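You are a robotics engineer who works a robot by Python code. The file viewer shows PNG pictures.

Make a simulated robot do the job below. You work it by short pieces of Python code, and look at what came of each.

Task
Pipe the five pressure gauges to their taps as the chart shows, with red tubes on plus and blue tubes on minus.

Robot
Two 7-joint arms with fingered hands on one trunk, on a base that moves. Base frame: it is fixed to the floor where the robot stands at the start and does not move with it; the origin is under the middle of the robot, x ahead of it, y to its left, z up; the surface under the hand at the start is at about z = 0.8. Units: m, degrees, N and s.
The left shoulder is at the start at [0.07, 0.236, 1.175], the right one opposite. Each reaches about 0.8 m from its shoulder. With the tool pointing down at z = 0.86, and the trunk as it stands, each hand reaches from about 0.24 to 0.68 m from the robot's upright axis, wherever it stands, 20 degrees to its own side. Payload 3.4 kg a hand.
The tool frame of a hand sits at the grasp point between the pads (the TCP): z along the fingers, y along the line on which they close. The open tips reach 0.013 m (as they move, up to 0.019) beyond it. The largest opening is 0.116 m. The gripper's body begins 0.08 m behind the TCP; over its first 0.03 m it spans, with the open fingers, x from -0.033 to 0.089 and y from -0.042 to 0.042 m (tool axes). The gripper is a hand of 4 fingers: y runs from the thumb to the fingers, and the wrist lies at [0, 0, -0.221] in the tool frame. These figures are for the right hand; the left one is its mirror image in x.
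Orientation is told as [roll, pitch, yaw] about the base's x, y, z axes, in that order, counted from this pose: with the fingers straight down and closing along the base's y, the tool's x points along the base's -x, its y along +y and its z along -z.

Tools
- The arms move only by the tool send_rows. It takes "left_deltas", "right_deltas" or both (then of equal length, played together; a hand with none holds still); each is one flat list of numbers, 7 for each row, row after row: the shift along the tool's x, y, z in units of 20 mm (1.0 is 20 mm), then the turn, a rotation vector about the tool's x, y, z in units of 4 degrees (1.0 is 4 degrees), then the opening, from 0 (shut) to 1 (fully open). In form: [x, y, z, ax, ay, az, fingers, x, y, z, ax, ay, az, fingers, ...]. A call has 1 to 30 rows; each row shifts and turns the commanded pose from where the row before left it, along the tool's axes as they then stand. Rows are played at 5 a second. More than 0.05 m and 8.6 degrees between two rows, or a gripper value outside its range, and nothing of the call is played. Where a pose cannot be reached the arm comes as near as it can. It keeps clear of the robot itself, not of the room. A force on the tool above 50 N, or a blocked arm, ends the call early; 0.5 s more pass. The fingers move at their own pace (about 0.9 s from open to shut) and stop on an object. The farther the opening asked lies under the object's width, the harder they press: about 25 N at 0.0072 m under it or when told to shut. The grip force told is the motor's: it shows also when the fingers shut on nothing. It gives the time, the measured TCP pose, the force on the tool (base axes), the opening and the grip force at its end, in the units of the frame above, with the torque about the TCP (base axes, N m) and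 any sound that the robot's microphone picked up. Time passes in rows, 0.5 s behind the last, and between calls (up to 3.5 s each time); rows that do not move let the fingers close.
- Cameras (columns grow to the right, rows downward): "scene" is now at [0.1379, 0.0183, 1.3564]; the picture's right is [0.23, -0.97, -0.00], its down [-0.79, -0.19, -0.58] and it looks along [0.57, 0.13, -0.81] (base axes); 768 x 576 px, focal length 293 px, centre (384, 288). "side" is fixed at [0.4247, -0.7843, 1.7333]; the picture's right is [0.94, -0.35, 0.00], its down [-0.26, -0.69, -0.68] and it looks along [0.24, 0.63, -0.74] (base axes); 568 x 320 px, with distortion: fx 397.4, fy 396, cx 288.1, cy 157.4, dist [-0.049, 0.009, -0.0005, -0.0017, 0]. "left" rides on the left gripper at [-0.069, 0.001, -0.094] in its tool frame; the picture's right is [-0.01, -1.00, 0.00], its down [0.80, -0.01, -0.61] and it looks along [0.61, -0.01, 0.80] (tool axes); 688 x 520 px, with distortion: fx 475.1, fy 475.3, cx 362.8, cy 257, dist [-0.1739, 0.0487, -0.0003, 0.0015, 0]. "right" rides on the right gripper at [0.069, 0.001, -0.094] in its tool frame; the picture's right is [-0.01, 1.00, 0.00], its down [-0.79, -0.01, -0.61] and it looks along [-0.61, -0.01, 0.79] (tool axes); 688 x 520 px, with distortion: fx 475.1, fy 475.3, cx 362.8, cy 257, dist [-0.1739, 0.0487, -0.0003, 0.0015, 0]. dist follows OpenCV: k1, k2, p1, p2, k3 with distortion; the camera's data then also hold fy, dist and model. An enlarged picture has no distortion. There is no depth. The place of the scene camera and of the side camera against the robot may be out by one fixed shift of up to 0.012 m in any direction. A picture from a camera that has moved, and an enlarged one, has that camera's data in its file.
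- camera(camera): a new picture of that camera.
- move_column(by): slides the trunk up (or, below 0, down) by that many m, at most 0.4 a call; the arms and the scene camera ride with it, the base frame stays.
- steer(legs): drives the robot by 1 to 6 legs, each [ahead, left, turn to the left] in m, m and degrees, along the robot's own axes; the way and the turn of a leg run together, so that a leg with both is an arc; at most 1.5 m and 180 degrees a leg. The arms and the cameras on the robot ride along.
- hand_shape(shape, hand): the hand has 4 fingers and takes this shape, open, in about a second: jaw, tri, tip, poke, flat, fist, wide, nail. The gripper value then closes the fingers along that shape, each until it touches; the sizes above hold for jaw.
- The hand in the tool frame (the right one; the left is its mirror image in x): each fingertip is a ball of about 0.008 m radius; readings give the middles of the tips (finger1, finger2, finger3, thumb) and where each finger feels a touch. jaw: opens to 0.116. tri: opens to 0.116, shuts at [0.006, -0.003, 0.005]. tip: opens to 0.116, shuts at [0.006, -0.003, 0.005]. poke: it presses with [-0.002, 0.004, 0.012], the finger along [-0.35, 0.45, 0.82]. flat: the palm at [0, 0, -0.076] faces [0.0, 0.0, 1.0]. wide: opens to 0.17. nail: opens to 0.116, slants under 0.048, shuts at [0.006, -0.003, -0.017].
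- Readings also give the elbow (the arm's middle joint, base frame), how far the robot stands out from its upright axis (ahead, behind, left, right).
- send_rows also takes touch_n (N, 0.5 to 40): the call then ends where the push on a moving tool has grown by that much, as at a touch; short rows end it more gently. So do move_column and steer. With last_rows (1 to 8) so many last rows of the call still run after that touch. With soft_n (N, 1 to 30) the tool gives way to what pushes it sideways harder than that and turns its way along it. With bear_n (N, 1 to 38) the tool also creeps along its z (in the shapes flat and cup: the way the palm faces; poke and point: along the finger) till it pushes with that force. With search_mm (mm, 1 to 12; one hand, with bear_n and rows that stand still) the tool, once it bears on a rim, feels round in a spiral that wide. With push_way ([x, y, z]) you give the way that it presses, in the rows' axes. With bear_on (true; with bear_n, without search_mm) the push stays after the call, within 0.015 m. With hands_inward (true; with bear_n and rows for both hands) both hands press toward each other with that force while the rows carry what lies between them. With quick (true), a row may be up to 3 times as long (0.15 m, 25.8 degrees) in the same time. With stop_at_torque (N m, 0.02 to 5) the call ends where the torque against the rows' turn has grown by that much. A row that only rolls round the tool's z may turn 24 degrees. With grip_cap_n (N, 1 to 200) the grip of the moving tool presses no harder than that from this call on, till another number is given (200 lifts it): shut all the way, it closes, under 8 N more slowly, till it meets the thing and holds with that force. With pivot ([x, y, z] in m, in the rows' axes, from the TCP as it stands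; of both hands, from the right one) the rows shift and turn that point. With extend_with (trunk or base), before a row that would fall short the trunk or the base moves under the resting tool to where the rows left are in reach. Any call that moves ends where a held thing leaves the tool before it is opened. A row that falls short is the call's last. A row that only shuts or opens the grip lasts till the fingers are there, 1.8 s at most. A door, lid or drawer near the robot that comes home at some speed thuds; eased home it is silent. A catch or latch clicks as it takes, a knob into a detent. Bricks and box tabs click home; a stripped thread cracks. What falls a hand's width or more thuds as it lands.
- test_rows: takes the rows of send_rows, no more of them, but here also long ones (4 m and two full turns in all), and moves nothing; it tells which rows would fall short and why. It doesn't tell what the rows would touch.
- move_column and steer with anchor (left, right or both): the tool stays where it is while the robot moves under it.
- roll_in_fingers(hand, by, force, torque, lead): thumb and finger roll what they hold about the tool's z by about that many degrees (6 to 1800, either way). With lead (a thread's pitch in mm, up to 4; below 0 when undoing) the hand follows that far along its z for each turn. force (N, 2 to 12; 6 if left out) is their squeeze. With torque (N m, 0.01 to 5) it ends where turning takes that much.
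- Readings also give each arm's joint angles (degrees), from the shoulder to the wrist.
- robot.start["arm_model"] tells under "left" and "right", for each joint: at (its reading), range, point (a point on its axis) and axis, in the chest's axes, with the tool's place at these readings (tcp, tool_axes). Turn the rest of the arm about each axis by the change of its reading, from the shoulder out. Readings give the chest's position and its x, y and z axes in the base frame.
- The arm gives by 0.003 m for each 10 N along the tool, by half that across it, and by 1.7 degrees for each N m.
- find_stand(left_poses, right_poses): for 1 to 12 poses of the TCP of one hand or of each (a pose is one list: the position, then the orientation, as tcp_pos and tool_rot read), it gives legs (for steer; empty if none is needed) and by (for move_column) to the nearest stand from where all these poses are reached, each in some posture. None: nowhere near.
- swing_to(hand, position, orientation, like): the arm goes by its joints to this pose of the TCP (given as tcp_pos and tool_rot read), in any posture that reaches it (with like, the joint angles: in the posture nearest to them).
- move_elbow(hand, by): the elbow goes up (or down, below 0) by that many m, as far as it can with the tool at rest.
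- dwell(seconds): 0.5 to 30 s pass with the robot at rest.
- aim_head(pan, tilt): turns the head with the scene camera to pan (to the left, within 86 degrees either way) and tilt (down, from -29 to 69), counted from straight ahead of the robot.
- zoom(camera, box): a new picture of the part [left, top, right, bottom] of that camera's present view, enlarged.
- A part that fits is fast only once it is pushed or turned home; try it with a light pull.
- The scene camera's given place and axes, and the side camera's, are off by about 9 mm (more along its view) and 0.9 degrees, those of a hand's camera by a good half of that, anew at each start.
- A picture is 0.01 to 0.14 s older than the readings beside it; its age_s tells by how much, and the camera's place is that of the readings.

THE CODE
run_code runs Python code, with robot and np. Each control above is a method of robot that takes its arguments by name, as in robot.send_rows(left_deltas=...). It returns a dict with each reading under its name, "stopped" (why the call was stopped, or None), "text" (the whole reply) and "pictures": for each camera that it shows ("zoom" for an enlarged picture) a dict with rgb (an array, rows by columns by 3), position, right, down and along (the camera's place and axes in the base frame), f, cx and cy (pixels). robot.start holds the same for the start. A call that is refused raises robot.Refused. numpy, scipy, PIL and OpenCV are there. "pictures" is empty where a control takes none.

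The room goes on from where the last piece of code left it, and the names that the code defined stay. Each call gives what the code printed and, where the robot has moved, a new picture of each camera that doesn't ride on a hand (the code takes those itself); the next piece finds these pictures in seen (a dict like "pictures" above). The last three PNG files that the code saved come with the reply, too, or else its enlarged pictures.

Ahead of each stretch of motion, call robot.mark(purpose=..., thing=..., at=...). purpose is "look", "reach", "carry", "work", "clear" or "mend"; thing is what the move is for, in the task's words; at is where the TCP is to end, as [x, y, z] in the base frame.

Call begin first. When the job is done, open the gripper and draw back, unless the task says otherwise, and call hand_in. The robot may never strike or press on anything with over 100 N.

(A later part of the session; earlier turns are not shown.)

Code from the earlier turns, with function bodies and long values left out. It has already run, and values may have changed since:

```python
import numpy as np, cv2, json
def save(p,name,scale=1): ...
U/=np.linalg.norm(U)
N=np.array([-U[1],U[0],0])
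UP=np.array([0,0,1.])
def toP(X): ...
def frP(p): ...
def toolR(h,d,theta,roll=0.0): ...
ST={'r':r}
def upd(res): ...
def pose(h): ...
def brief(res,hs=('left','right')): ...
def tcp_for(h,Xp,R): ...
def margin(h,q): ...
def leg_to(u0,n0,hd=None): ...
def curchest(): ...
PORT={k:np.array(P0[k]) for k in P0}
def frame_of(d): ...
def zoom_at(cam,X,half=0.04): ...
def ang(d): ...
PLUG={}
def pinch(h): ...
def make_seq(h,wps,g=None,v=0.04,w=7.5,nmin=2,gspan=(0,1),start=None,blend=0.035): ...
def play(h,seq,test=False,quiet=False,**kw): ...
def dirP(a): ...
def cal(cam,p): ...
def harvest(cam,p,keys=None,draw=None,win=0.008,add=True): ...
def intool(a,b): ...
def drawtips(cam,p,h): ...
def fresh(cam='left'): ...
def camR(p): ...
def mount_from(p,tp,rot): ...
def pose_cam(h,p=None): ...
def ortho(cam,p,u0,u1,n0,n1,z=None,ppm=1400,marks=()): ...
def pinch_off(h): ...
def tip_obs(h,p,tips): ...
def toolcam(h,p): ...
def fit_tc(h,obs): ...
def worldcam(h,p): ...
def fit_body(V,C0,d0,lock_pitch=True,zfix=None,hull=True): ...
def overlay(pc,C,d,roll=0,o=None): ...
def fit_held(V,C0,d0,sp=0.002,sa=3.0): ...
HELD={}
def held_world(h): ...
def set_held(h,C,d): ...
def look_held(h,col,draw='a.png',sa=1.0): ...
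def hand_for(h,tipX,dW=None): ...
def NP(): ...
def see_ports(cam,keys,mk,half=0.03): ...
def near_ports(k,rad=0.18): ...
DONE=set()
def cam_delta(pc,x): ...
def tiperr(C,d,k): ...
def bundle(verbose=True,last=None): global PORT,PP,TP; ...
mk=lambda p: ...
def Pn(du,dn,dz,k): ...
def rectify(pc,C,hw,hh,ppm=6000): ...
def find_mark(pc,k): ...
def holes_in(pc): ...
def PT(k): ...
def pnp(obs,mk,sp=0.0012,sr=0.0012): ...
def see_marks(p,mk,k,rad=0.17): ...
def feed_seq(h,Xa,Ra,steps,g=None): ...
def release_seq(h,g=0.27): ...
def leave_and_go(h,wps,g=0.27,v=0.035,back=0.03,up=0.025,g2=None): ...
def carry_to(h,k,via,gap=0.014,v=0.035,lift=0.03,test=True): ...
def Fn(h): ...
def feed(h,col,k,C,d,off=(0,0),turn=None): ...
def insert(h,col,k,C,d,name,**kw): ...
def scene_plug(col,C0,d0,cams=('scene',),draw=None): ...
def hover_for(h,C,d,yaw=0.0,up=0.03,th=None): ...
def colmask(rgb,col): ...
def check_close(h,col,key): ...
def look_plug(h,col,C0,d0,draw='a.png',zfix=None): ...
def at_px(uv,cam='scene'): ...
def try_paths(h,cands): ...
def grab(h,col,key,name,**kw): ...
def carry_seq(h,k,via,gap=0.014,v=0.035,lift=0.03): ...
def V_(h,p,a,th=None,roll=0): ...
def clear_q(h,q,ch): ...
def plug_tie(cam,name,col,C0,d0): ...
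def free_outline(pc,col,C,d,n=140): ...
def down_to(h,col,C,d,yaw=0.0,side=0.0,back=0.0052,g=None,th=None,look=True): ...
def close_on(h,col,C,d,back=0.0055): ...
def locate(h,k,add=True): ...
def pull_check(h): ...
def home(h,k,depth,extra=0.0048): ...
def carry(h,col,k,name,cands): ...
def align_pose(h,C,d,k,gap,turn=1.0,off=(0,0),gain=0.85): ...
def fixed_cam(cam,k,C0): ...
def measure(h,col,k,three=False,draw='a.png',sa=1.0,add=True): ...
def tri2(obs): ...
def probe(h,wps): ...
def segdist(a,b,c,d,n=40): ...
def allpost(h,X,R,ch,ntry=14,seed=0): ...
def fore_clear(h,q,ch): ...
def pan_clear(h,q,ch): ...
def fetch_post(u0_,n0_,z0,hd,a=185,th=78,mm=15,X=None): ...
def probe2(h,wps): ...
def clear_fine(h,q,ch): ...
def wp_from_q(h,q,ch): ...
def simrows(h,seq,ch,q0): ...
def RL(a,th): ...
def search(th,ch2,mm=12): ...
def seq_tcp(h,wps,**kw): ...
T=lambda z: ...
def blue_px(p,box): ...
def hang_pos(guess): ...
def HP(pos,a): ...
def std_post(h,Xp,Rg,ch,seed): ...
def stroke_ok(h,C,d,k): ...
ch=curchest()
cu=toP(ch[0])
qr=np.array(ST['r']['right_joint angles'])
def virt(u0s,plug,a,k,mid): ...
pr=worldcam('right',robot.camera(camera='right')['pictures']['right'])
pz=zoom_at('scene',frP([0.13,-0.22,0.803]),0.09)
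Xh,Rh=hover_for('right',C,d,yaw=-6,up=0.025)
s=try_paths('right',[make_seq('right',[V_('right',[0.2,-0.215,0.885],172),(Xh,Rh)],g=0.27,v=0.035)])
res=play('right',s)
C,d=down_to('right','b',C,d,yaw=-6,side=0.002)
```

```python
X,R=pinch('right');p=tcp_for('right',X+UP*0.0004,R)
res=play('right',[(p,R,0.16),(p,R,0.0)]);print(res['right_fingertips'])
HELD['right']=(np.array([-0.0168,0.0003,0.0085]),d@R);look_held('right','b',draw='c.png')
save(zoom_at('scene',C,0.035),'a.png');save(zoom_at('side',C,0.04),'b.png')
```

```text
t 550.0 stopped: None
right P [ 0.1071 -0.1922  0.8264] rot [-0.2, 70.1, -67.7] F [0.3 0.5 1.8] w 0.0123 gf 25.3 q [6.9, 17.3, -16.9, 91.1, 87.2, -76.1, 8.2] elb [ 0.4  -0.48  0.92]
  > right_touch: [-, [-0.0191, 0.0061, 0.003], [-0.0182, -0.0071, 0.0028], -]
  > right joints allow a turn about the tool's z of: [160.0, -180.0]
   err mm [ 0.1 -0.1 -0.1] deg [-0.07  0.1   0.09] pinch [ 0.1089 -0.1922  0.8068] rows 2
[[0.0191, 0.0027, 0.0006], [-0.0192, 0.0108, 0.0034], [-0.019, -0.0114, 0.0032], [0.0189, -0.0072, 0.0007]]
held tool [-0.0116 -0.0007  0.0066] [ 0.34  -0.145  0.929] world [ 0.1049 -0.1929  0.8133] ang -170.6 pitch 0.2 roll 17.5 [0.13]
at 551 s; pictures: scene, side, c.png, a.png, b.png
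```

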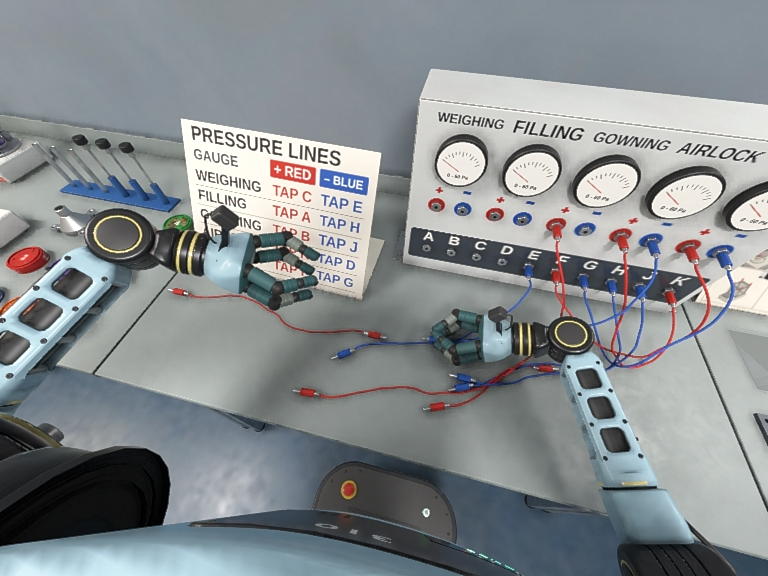

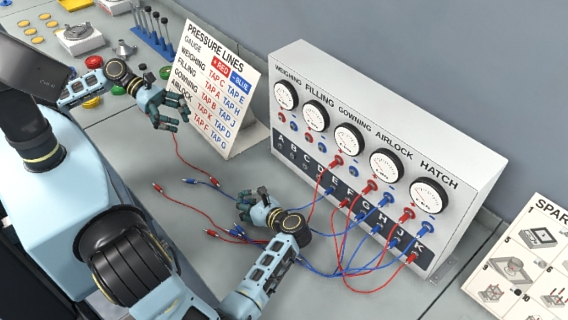

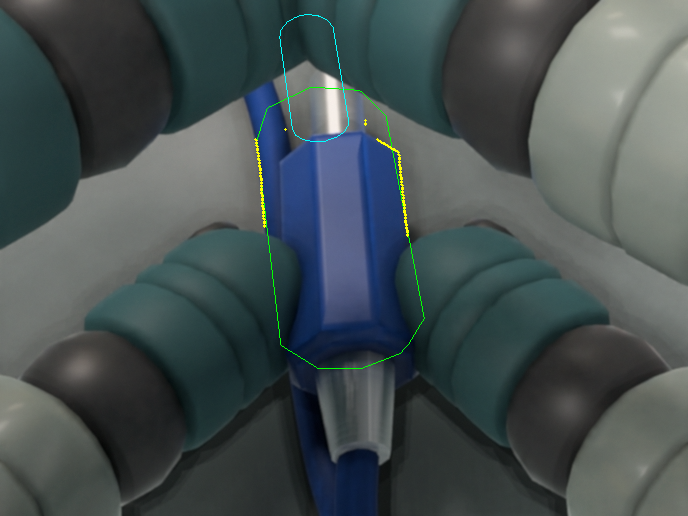

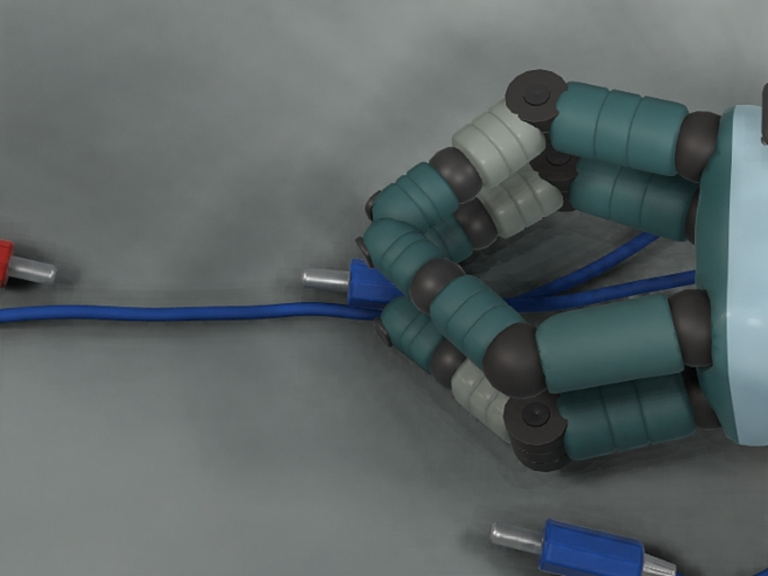

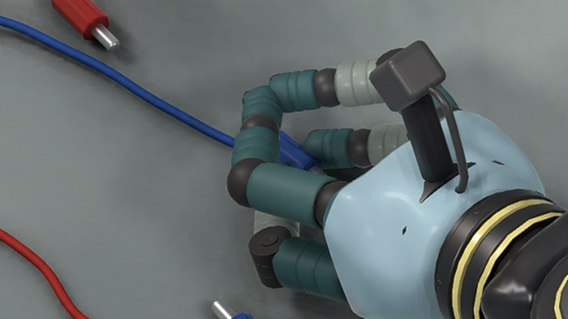

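```python
X,R=pinch('right');s=make_seq('right',[(X+UP*0.012,R),(X+UP*0.032-N*0.004+U*0.004,R)],v=0.012)
robot.mark(purpose='carry',thing='free end of the AIRLOCK minus tube to tap D',at=(PORT['D']-NP()*0.045+UP*0.02).tolist())
res=play('right',s);print(res['right_fingertips'])
HELD['right']=(np.array([-0.0168,0.0003,0.0085]),np.array([0.342,-0.03,0.94]));look_held('right','b',draw='c.png')
save(zoom_at('scene',C+UP*0.02,0.06),'a.png');save(zoom_at('side',C+UP*0.02,0.06),'b.png')
```

```text
t 552.5 stopped: None
right P [ 0.1106 -0.1958  0.8597] rot [-0.2, 70.0, -67.7] F [-0.7 -0.1  0.2] w 0.0123 gf 24.7 q [6.2, 19.1, -15.8, 98.0, 87.4, -77.1, 14.0] elb [ 0.4  -0.49  0.92]
  > right_touch: [-, [-0.0189, 0.0061, 0.0035], [-0.0173, -0.0066, 0.0029], -]
  > right joints allow a turn about the tool's z of: [160.0, -180.0]
   err mm [-0.5  0.4  1.3] deg [ 0.  -0.1  0. ] pinch [ 0.1124 -0.1958  0.8401] rows 4
[[0.0191, 0.0027, 0.0006], [-0.0192, 0.0108, 0.0034], [-0.019, -0.0114, 0.0032], [0.0189, -0.0072, 0.0007]]
held tool [-0.0184  0.0001  0.0086] [ 0.338 -0.066  0.939] world [ 0.1088 -0.1958  0.8395] ang -175.1 pitch -0.2 roll -1.3 [0.02]
at 554 s; pictures: scene, side, c.png, a.png, b.png
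```

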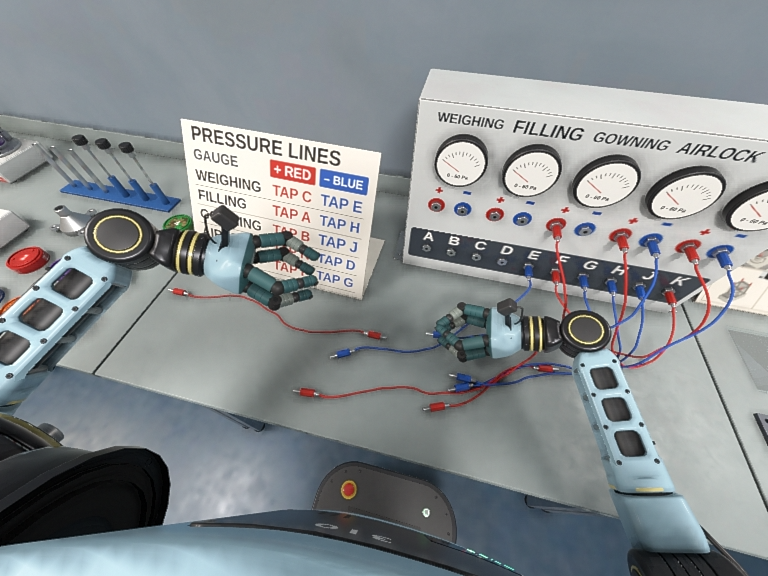

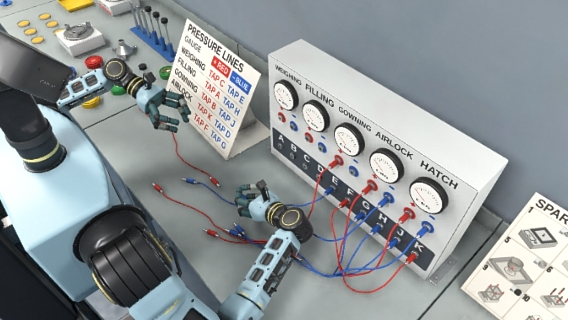

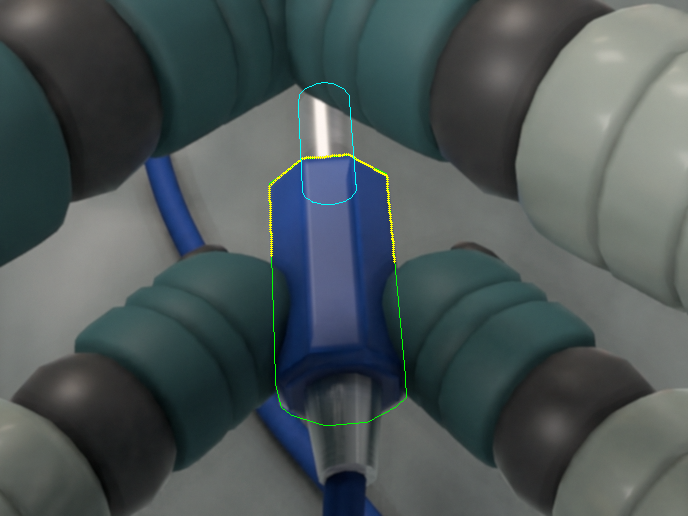

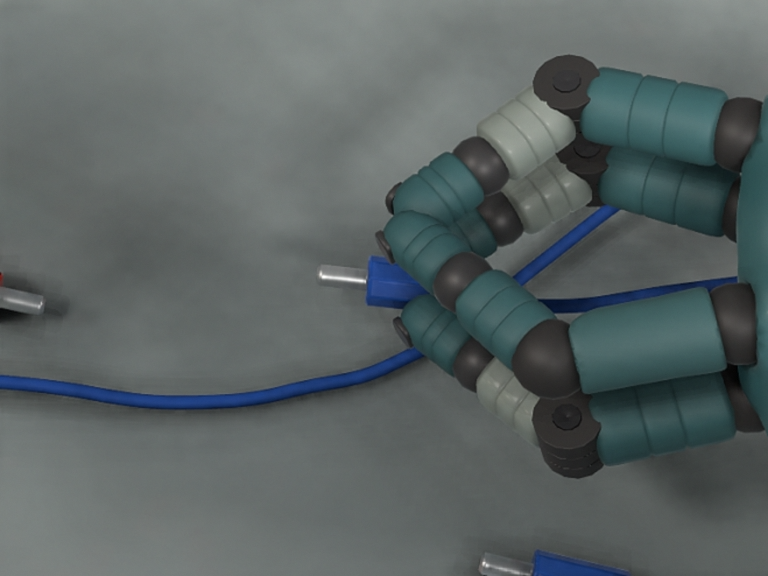

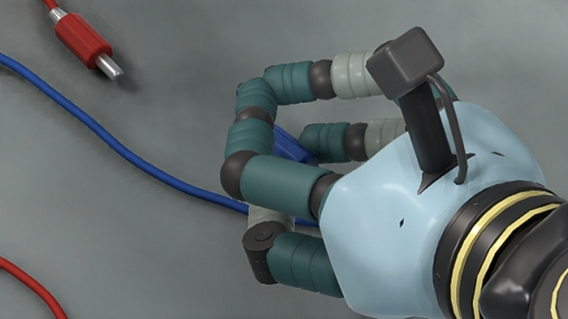

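```python
def good_paths(h,cands):
    ch=curchest();q=np.array(ST['r'][h+'_joint angles']);good=[]
    for s in cands:
        Xe,Re=s[-1][0],s[-1][1];full=s+[(Xe+NP()*x,Re,0) for x in (0.015,0.032)]
        if len(full)>30: print('too long',len(full));continue
        t=play(h,full,test=True).split('\n')[0];qq=simrows(h,full,ch,q)[-1]
        print(len(s),t[:160],qq.round(0))
        if t.startswith('every'): good.append((-margin(h,qq),len(good),s))
    return [g[2] for g in sorted(good,key=lambda g:g[:2])]
cands=[carry_seq('right','D',[V_('right',[0.145,-0.16,0.872],135,t1),V_('right',[0.195,-0.11,0.878],100,t2)],lift=0) for t1,t2 in ((22,21),(28,25))]
good=good_paths('right',cands)
if good: C,d=carry('right','b','D','free end of the AIRLOCK minus tube to tap D',good)
```

```text
14 every row is in reach [ -3. -33.   2. 106. -16. -31.  72.]
15 every row is in reach [ -3. -24.  -4. 106. -21. -33.  86.]
path 0 15 rows
t 559.9 stopped: None
right P [ 0.2162 -0.0548  0.8948] rot [-0.5, 70.4, -159.7] F [-0.5 -0.   0.1] w 0.0122 gf 24.9 q [-8.5, -8.8, -14.8, 114.3, -27.9, -39.1, 107.2] elb [ 0.27 -0.55  0.9 ]
  > right_touch: [-, [-0.0196, 0.0056, 0.0031], [-0.0193, -0.0064, 0.0029], -]
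  > right joints allow a turn about the tool's z of: [0.0, -360.0]
   err mm [ 2.  -2.8  0.3] deg [0.2  0.17 0.07] pinch [ 0.2162 -0.0564  0.8752] rows 15
[[0.0191, 0.0027, 0.0006], [-0.0192, 0.0108, 0.0034], [-0.019, -0.0114, 0.0032], [0.0189, -0.0072, 0.0007]]
 hand pnp [ 0.01 -0.05 -0.05] [-2.5  -1.64  1.07] {'B': 0.02, 'mC': 0.05, 'mD': 0.06, 'mE': 0.07}
 hand view: tip [ -0.29 -14.47   0.47] [0.25 0.1 ] roll 0.3 [0.01]
 all views: tip [ -0.21 -14.3    0.11] [ 0.47 -0.34] roll -0.7 [0.01, 0.06]
 held [-0.0183  0.0002  0.009 ] [ 0.33  -0.009  0.944]
at 564 s; pictures: scene, side, a.png, b.png
```

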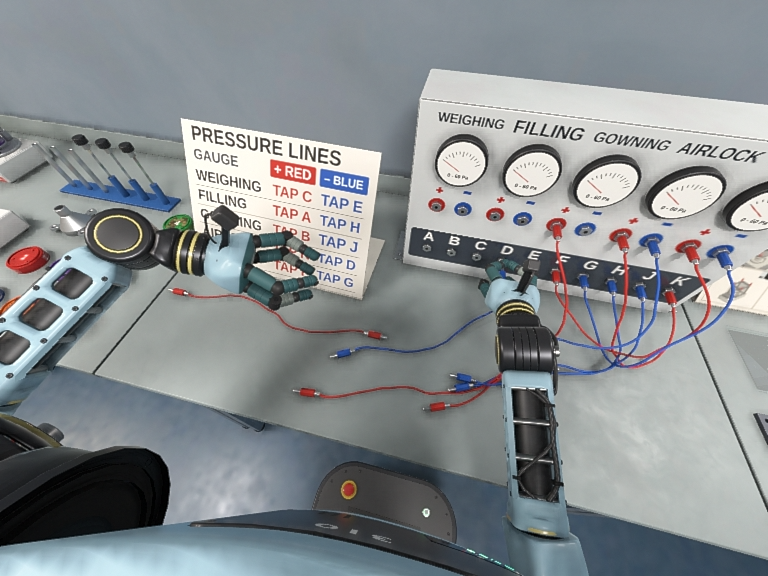

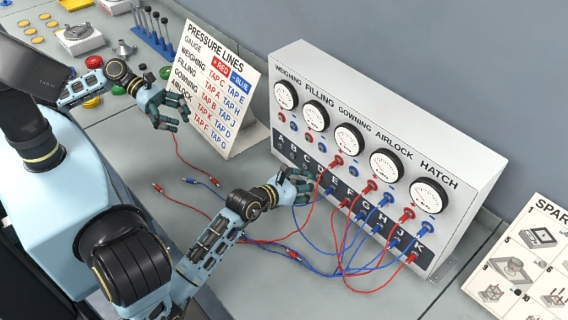

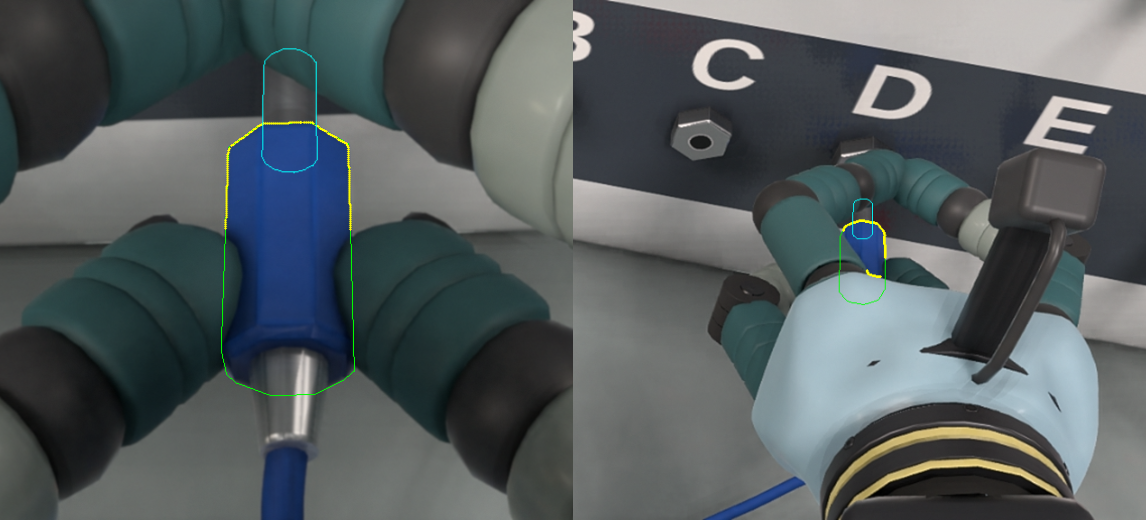

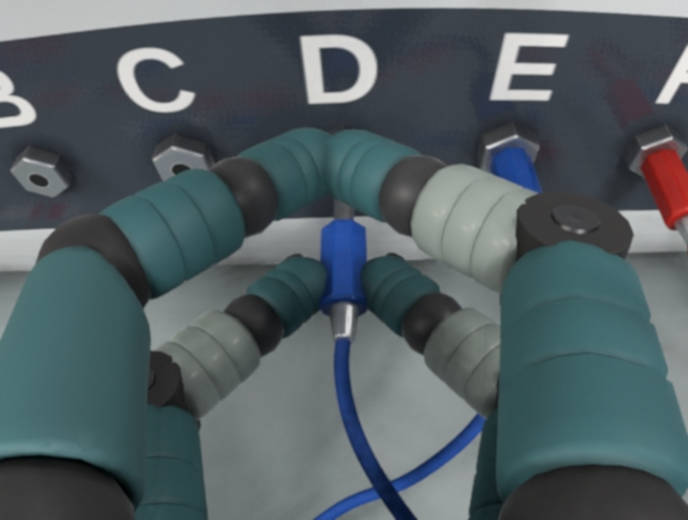

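```python
if stroke_ok('right',C,d,'D'):
    ok,C,d=insert('right','b','D',C,d,'AIRLOCK minus tube into tap D');print(ok)
```

```text
every row is in reach
t 568.1 stopped: None
right P [ 0.2156 -0.0361  0.8938] rot [-0.6, 70.3, -159.7] F [-1.5 -2.3 -0.1] w 0.0122 gf 25.4 q [-4.6, -9.0, -13.6, 110.5, -26.5, -39.0, 106.7] elb [ 0.27 -0.54  0.91]
  > right_touch: [-, [-0.0191, 0.0055, 0.003], [-0.0172, -0.0069, 0.0023], -]
  > right joints allow a turn about the tool's z of: [0.0, -360.0]
   err mm [-0.7  0.2 -0.9] deg [-0.1   0.04  0.09] pinch [ 0.2155 -0.0378  0.8742] rows 8
 hand pnp [ 0.01 -0.06  0.  ] [-0.87 -1.21  0.61] {'B': 0.02, 'mC': 0.1, 'mE': 0.05}
 hand view: tip [0.04 2.71 0.9 ] [-1.18 -0.28] roll -0.4 [0.04]
 held [-0.0171  0.0002  0.0075] [ 0.332 -0.037  0.943]
t 570.9 stopped: None
right P [ 0.2149 -0.0243  0.8948] rot [-0.4, 69.7, -159.7] F [ -1.  -12.2  -1.4] w 0.0123 gf 25.4 q [-1.8, -9.4, -13.0, 107.9, -25.9, -39.6, 106.3] elb [ 0.27 -0.53  0.9 ]
  > right_touch: [-, [-0.0189, 0.0058, 0.0033], [-0.0187, -0.0076, 0.0036], -]
  > right joints allow a turn about the tool's z of: [0.0, -360.0]
  > heard: snap
   err mm [-0.6 -3.8  1. ] deg [-0.6  -0.06 -0.19] pinch [ 0.2148 -0.0262  0.8752] rows 7
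t 571.8 stopped: None
right P [ 0.2151 -0.0266  0.8947] rot [-0.4, 70.4, -159.5] F [ 0.   4.4 -0.2] w 0.0119 gf 24.6 q [-3.0, -8.9, -13.5, 108.8, -26.7, -38.8, 107.3] elb [ 0.28 -0.53  0.91]
  > right_touch: [-, [-0.0187, 0.0059, 0.0033], [-0.0197, -0.007, 0.003], -]
  > right joints allow a turn about the tool's z of: [0.0, -360.0]
   err mm [ 0.2  7.7 -0.1] deg [ 0.7  -0.01  0.2 ] pinch [ 0.2151 -0.0283  0.8751] rows 4
 pull 4.4 N, moved -2.1 mm
True
at 572 s; pictures: scene, side, a.png, c.png
```

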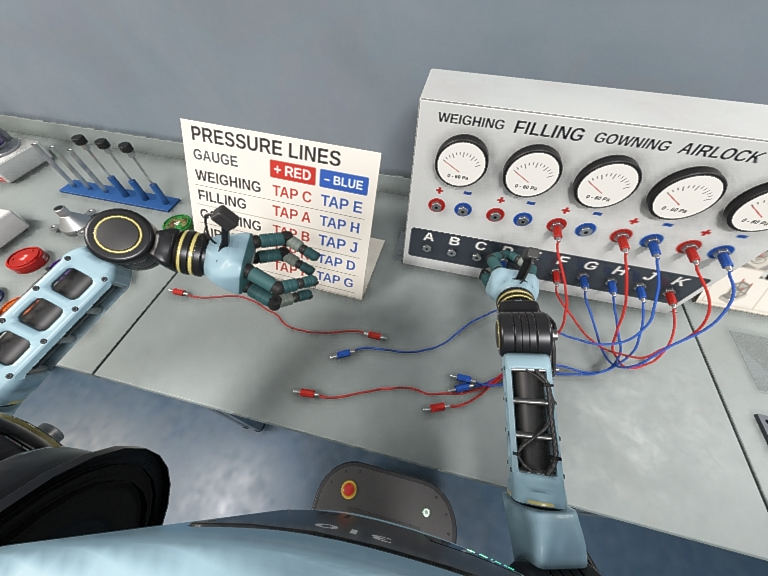

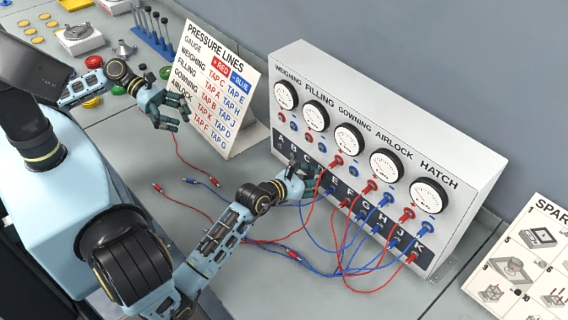

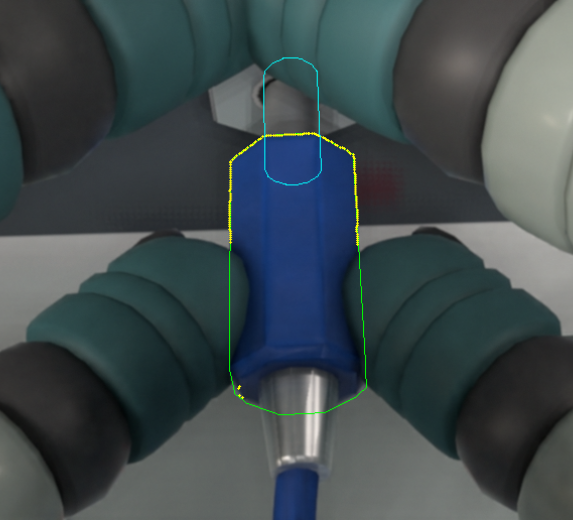

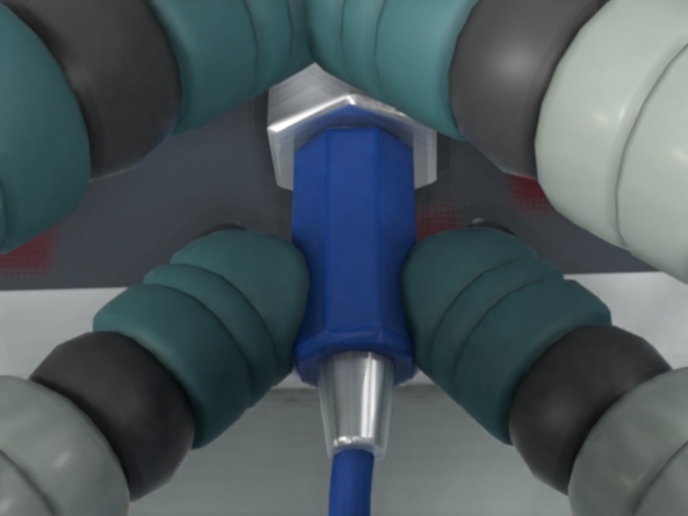

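```python
DONE.add('D')
C,d=scene_plug('r',frP([0.125,-0.32,0.8064]),dirP(203));PLUG['r5L']=(C,d)
pz=zoom_at('scene',frP([0.14,-0.29,0.803]),0.06);save(ortho('scene',pz,0.06,0.24,-0.36,-0.22,ppm=5000),'a.png')
ch=curchest();q=np.array(ST['r']['right_joint angles'])
Xh,Rh=hover_for('right',C,d,yaw=0,up=0.03);c1=[]
for th in (20,28,12):
    s=leave_and_go('right',[V_('right',[0.175,-0.15,0.905],130,th),V_('right',[0.14,-0.27,0.875],185,th),(Xh,Rh)],g=0.25,g2=0.22,back=0.03,up=0.02);c1.append(s)
    full=s+[(s[-1][0]-UP*0.033,Rh,0.22)]
    print(th,len(s),play('right',full,test=True).split('\n')[0][:170],simrows('right',full,ch,q)[-1].round(0))
```

```text
seen [ 0.1268 -0.3215  0.8064] -157.7 rms 0.11
20 21 every row is in reach [ 16.  48. -49. 102. 117. -67.  -6.]
28 21 every row is in reach [  5.  39. -34. 102. 106. -77.  -2.]
12 21 every row is in reach [  74.   50. -123.  102.  -12.   46.  142.]
at 575 s; pictures: scene, side, a.png
```

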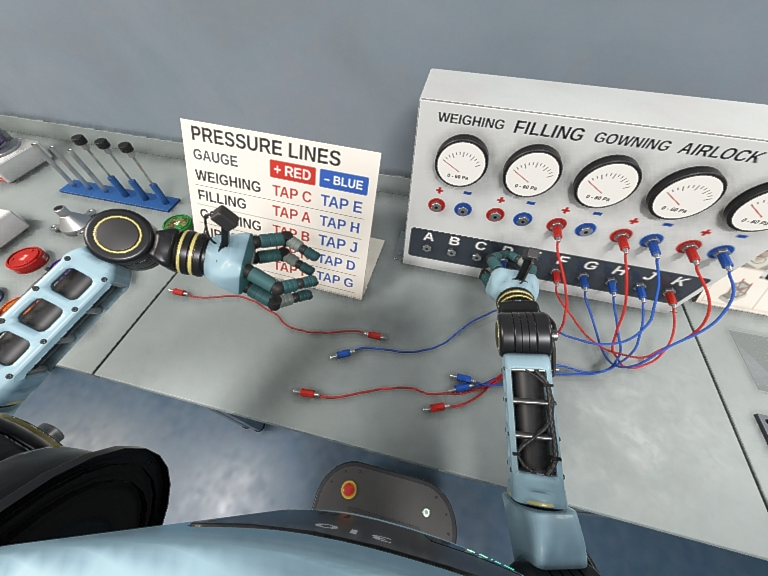

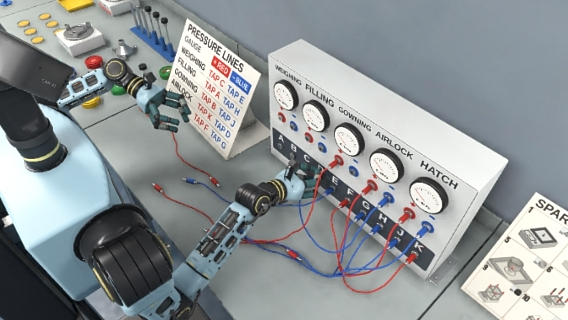

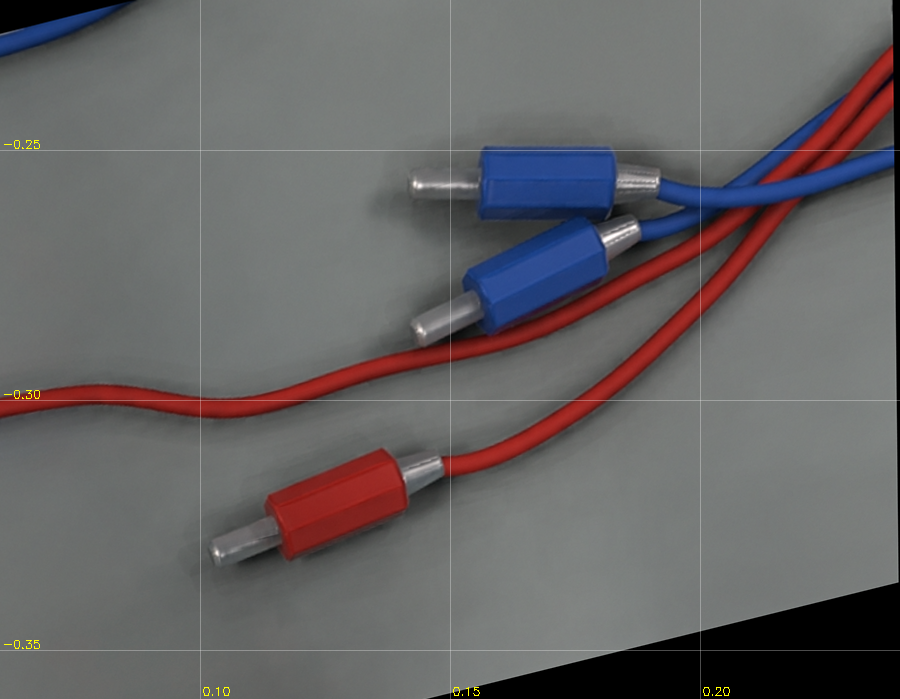

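```python
s=leave_and_go('right',[V_('right',[0.175,-0.15,0.905],130,26),V_('right',[0.14,-0.27,0.875],185,26),(Xh,Rh)],g=0.25,g2=0.21,back=0.03,up=0.02)
robot.mark(purpose='reach',thing='free end of the GOWNING plus tube, for tap B',at=tcp_for('right',C-d*0.006,Rh).tolist())
res=play('right',s)
C,d=down_to('right','r',C,d,side=0.003);PLUG['r5L']=(C,d);print(ST['r']['right_fingertips'])
```

```text
t 580.8 stopped: None
right P [ 0.1363 -0.3214  0.8572] rot [-0.6, 69.9, -47.0] F [ 0.1  1.1 -0.1] w 0.0247 gf 0.0 q [6.0, 42.9, -33.3, 108.4, 108.5, -75.2, 3.1] elb [ 0.5  -0.5   0.97]
  > right joints allow a turn about the tool's z of: [180.0, -170.0]
   err mm [ 1.3 -3.2  0.2] deg [-0.15 -0.17 -0.18] pinch [ 0.138  -0.3208  0.8376] rows 21
plug [ 0.1268 -0.322   0.8063] ang -157.3 roll -0.3 res [0.01]
t 583.2 stopped: stopped in row 8 (right hand): the force on the tool changed by as much as was asked; the commanded pose now lies on the row's line, as far along as the tool got
right P [ 0.1298 -0.3223  0.827 ] rot [1.0, 69.8, -45.0] F [1.2 1.  2.8] w 0.0248 gf 0.1 q [6.0, 40.1, -35.5, 103.6, 106.4, -75.1, -1.1] elb [ 0.48 -0.5   0.96]
  > right joints allow a turn about the tool's z of: [180.0, -170.0]
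  > stopped in row 8 (right hand): the force on the tool changed by as much as was asked; the commanded pose now lies on the row's line, as far along as the tool got
   err mm [-1.3  1.1  5.1] deg [ 0.39 -0.05 -0.07] pinch [ 0.1315 -0.3215  0.8074] rows 11
plug [ 0.1267 -0.3208  0.8048] ang -157.6 roll -0.9 res [0.03]
 plug centre from pinch: along 4.2 side -2.4 up -2.7
[[0.0185, 0.02, 0.0048], [-0.0193, 0.0211, 0.005], [-0.0187, -0.0207, 0.0046], [0.0188, -0.0196, 0.005]]
at 583 s; pictures: scene, side, a.png, b.png
```

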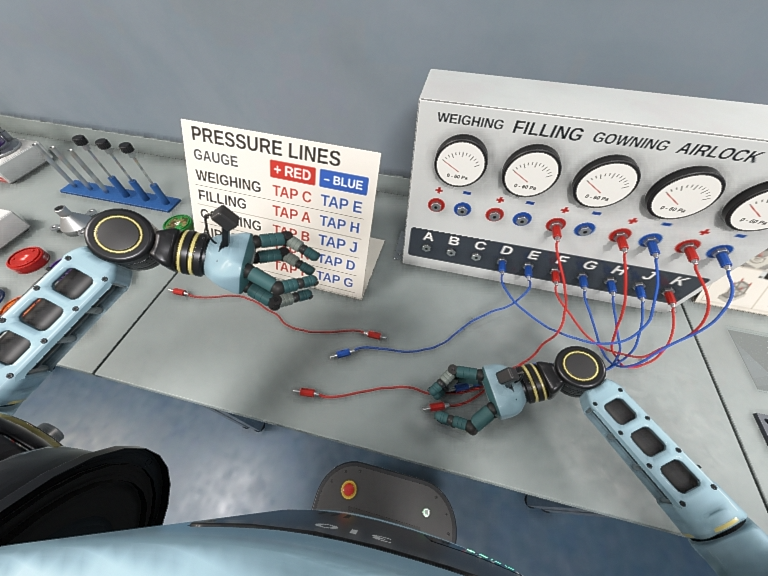

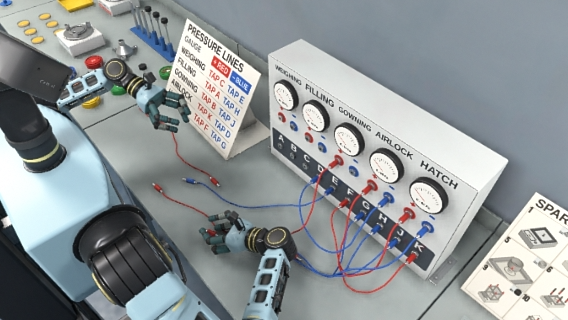

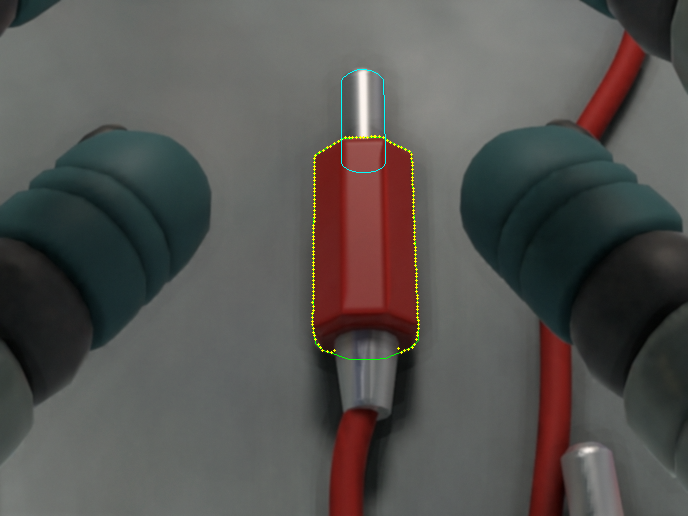

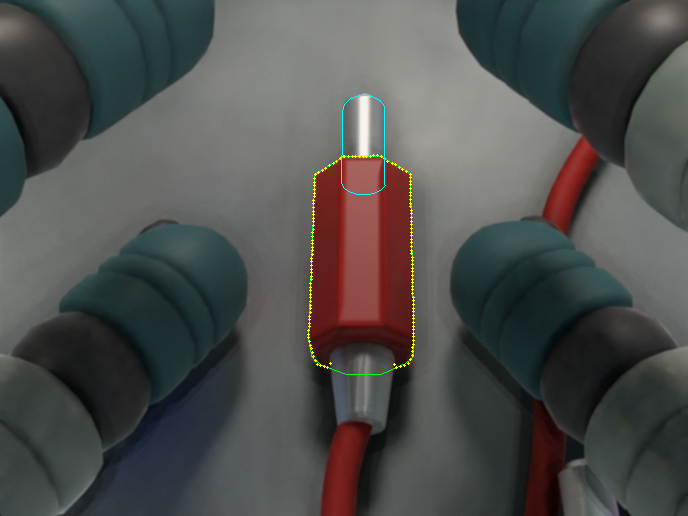

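```python
X,R=pinch('right');nr=np.cross(UP,d);X1=X-d*0.001
res=play('right',[(tcp_for('right',X1,R),R,0.14),(tcp_for('right',X1-UP*0.001,R),R,0.14),(tcp_for('right',X1-UP*0.001,R),R,0.0)]);print(res['right_fingertips'])
HELD['right']=(np.array([-0.0168,0.0003,0.0085]),d@R);look_held('right','r',draw='c.png')
```

```text
t 585.7 stopped: None
right P [ 0.1299 -0.322   0.8271] rot [0.6, 69.8, -45.3] F [-0.4  0.7  1.5] w 0.0001 gf 24.9 q [6.1, 40.1, -35.5, 103.6, 106.4, -75.2, -1.0] elb [ 0.48 -0.5   0.96]
  > right_touch: [-, [-0.0191, 0.0054, 0.0039], [-0.0192, -0.0067, 0.003], -]
  > right joints allow a turn about the tool's z of: [180.0, -170.0]
   err mm [-0.9 -0.1  1.1] deg [-0.13 -0.05  0.08] pinch [ 0.1316 -0.3212  0.8075] rows 3
[[0.0186, 0.0063, 0.0058], [-0.0189, 0.0108, 0.0031], [-0.0187, -0.0123, 0.0039], [0.0199, -0.0035, 0.0039]]
held tool [-0.0203  0.0003  0.0093] [0.341 0.015 0.94 ] world [ 0.1281 -0.3223  0.8048] ang -158.1 pitch -0.3 roll 0.1 [0.02]
at 586 s; pictures: scene, side, c.png
```

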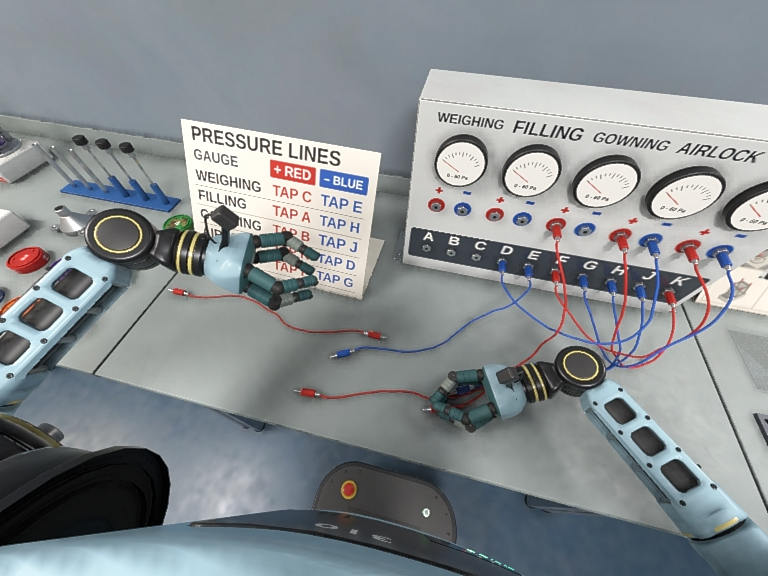

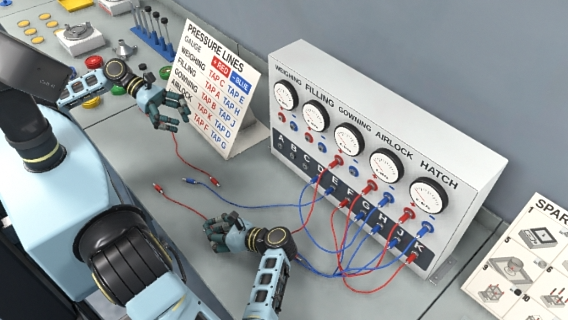

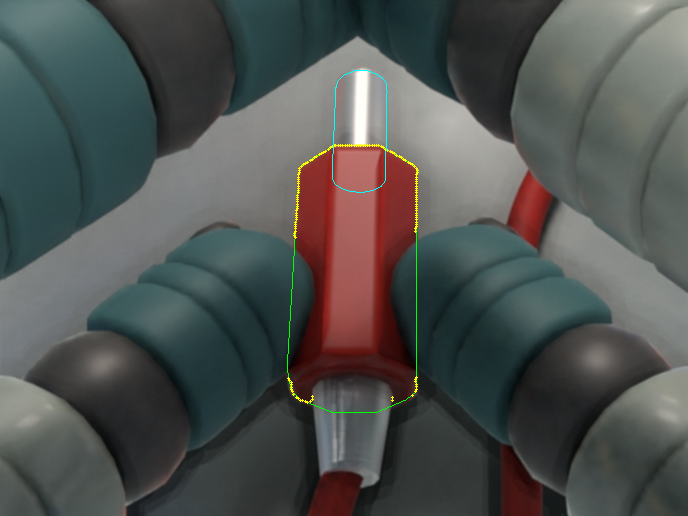

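```python
Cw,dw=held_world('right');p,R=pose('right')
save(zoom_at('scene',Cw+U*0.02+N*0.02,0.045),'a.png');save(zoom_at('side',Cw+U*0.02+N*0.01,0.05),'b.png')
for i in range(2): look_held('right','r',draw=None)
```

```text
held tool [-0.0205  0.0003  0.0096] [0.34  0.016 0.94 ] world [ 0.128  -0.3224  0.8045] ang -158.2 pitch -0.3 roll -0.3 [0.03]
held tool [-0.0206  0.0003  0.0097] [0.34  0.014 0.94 ] world [ 0.1279 -0.3224  0.8044] ang -158.1 pitch -0.3 roll -0.1 [0.02]
at 586 s; pictures: a.png, b.png
```

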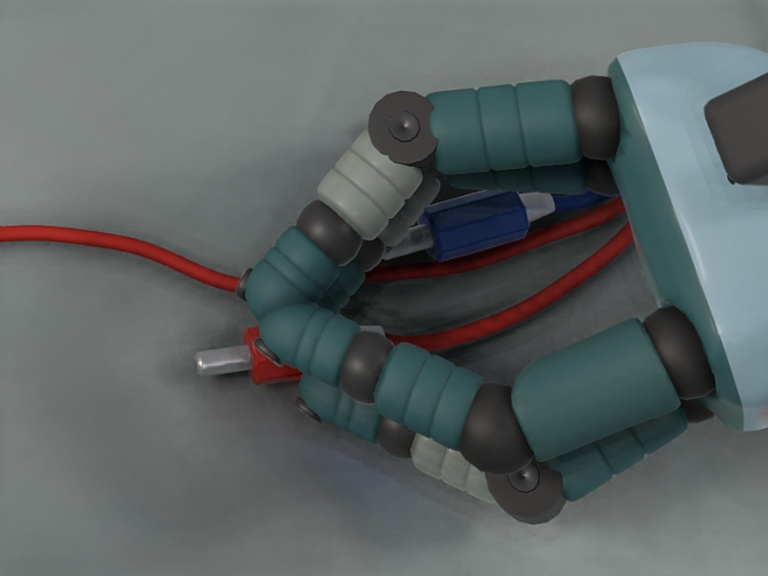

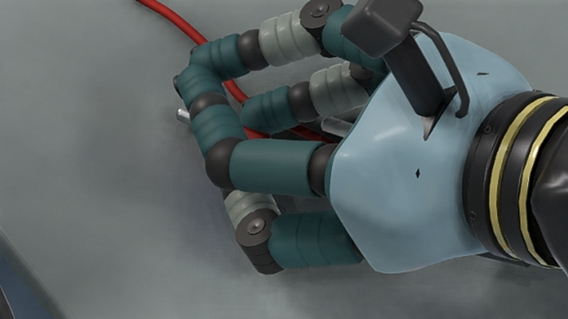

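```python
X,R=pinch('right');Rg=toolR('right',d,24,-2);X1=X-d*0.0015
robot.mark(purpose='mend',thing='free end of the GOWNING plus tube, for tap B',at=tcp_for('right',X1-UP*0.002,Rg).tolist())
res=play('right',[(tcp_for('right',X,R),R,0.16),(tcp_for('right',X1+UP*0.0005,Rg),Rg,0.16)])
res=play('right',[(tcp_for('right',X1-UP*z,Rg),Rg,0.16) for z in (0.0008,0.0018,0.0028,0.0038,0.005)],touch_n=3)
C,d=look_plug('right','r',C,d,draw='b.png');X,R=pinch('right');v=C-X
print(' plug centre from pinch: along %.1f side %.1f up %.1f'%(v@d*1000,v@np.cross(UP,d)*1000,v[2]*1000))
```

```text
t 587.5 stopped: None
right P [ 0.1301 -0.3222  0.8272] rot [4.3, 66.3, -42.4] F [ 0.2 -0.3  0.1] w 0.0196 gf 0.1 q [5.8, 41.6, -35.6, 107.0, 103.2, -73.0, 0.9] elb [ 0.49 -0.5   0.96]
  > right joints allow a turn about the tool's z of: [180.0, -170.0]
   err mm [-0.2  0.3 -0.2] deg [-0.39  0.23 -0.16] pinch [ 0.1327 -0.3205  0.8078] rows 2
t 588.6 stopped: stopped in row 3 (right hand): the force on the tool changed by as much as was asked; the commanded pose now lies on the row's line, as far along as the tool got
right P [ 0.1305 -0.3231  0.8267] rot [4.9, 65.8, -41.3] F [0.1 0.1 2.6] w 0.019 gf 0.1 q [6.0, 41.7, -35.8, 107.2, 102.7, -73.2, 0.9] elb [ 0.49 -0.49  0.96]
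  > right_touch: [-, -, [-0.0228, -0.0178, 0.0141], -]
  > right joints allow a turn about the tool's z of: [180.0, -170.0]
  > stopped in row 3 (right hand): the force on the tool changed by as much as was asked; the commanded pose now lies on the row's line, as far along as the tool got
   err mm [ 0.2 -0.6  4.8] deg [ 0.05 -0.11  0.39] pinch [ 0.1332 -0.3212  0.8073] rows 5
plug [ 0.1276 -0.3228  0.805 ] ang -158.3 roll -0.8 res [0.02]
 plug centre from pinch: along 5.7 side -0.6 up -2.3
at 589 s; pictures: scene, side, b.png
```

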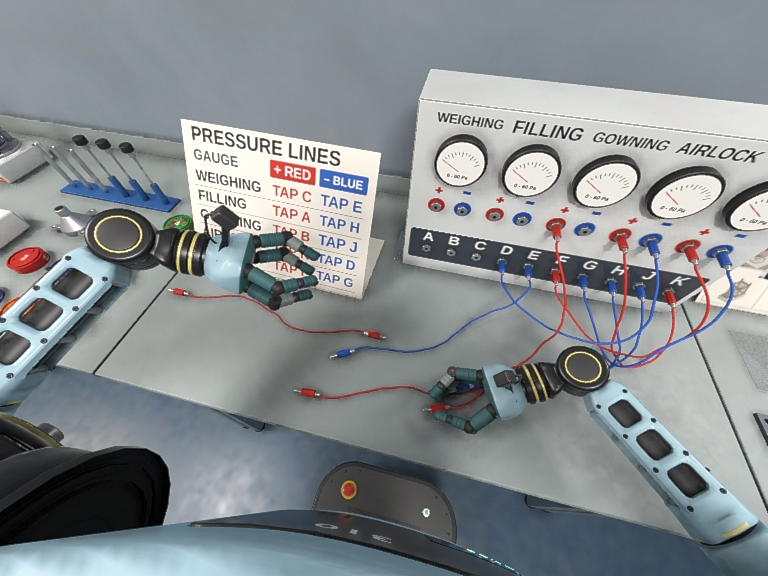

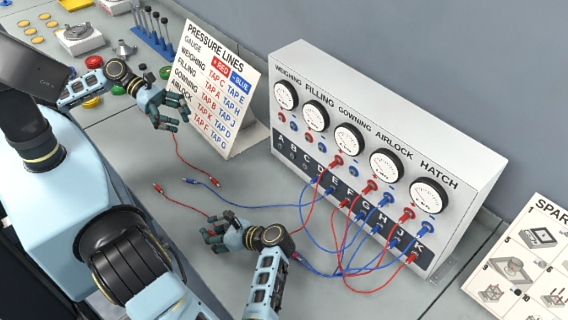

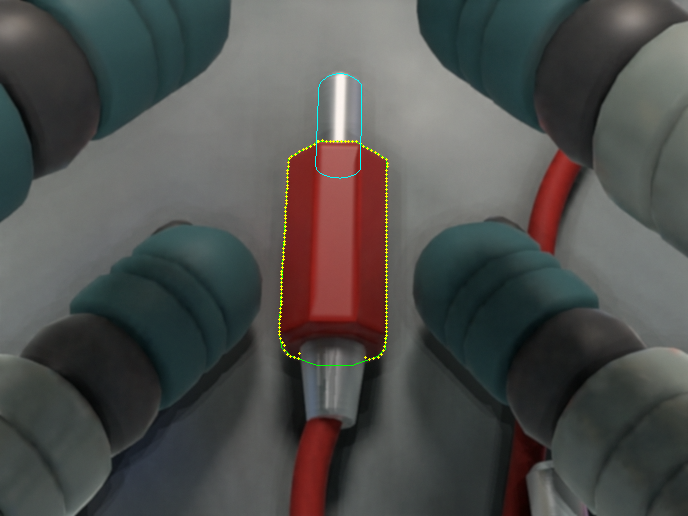

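```python
X,R=pinch('right');p=tcp_for('right',X,R)
res=play('right',[(p,R,0.0),(p,R,0.0)]);print(res['right_fingertips'])
HELD['right']=(np.array([-0.018,0.0003,0.0095]),d@R);look_held('right','r',draw='c.png')
X,R=pinch('right');s=make_seq('right',[(X+UP*0.02,R),(frP([0.112,-0.30,0.86]),toolR('right',dirP(190),24))],v=0.015)
robot.mark(purpose='carry',thing='free end of the GOWNING plus tube to tap B',at=(PORT['B']-NP()*0.045+UP*0.02).tolist())
res=play('right',s);print(res['right_fingertips']);look_held('right','r',draw='c.png')
save(zoom_at('side',frP([0.19,-0.25,0.82]),0.08),'b.png');save(robot.camera(camera='right')['pictures']['right'],'a.png')
```

```text
t 590.3 stopped: None
right P [ 0.1301 -0.3227  0.8265] rot [5.0, 65.8, -41.3] F [ 0.4 -0.3  0.9] w 0.0035 gf 25.0 q [6.0, 41.6, -35.9, 107.1, 102.7, -73.2, 0.8] elb [ 0.49 -0.49  0.96]
  > right_touch: [-, [-0.0184, 0.0054, 0.0032], [-0.0196, -0.006, 0.0045], -]
  > right joints allow a turn about the tool's z of: [180.0, -170.0]
   err mm [-0.4  0.4 -0.2] deg [ 0.04  0.02 -0.09] pinch [ 0.1328 -0.3209  0.8071] rows 2
[[0.019, 0.005, 0.0049], [-0.0192, 0.0117, 0.0043], [-0.0188, -0.011, 0.0035], [0.0193, -0.0033, 0.0023]]
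held tool [-0.0188  0.0005  0.0098] [0.407 0.02  0.913] world [ 0.1284 -0.322   0.8054] ang -158.4 pitch -0.0 roll -1.8 [0.03]
t 592.1 stopped: None
right P [ 0.1112 -0.3008  0.8805] rot [0.2, 66.2, -58.5] F [ 0.  -0.2  0.1] w 0.0035 gf 25.3 q [3.7, 44.5, -31.9, 119.2, 99.2, -62.2, 18.6] elb [ 0.51 -0.5   0.97]
  > right_touch: [-, [-0.0183, 0.0057, 0.0041], [-0.0191, -0.0078, 0.0042], -]
  > right joints allow a turn about the tool's z of: [160.0, -190.0]
   err mm [ 2.3 -0.3  1.1] deg [ 0.04  0.21 -0.11] pinch [ 0.1142 -0.3003  0.8611] rows 6
[[0.019, 0.005, 0.0049], [-0.0192, 0.0117, 0.0043], [-0.0188, -0.011, 0.0035], [0.0188, -0.0052, 0.003]]
held tool [-0.0185  0.0006  0.0096] [0.409 0.019 0.912] world [ 0.1098 -0.3004  0.8597] ang -171.2 pitch 0.4 roll -1.5 [0.06]
at 592 s; pictures: scene, side, c.png, b.png, a.png
```

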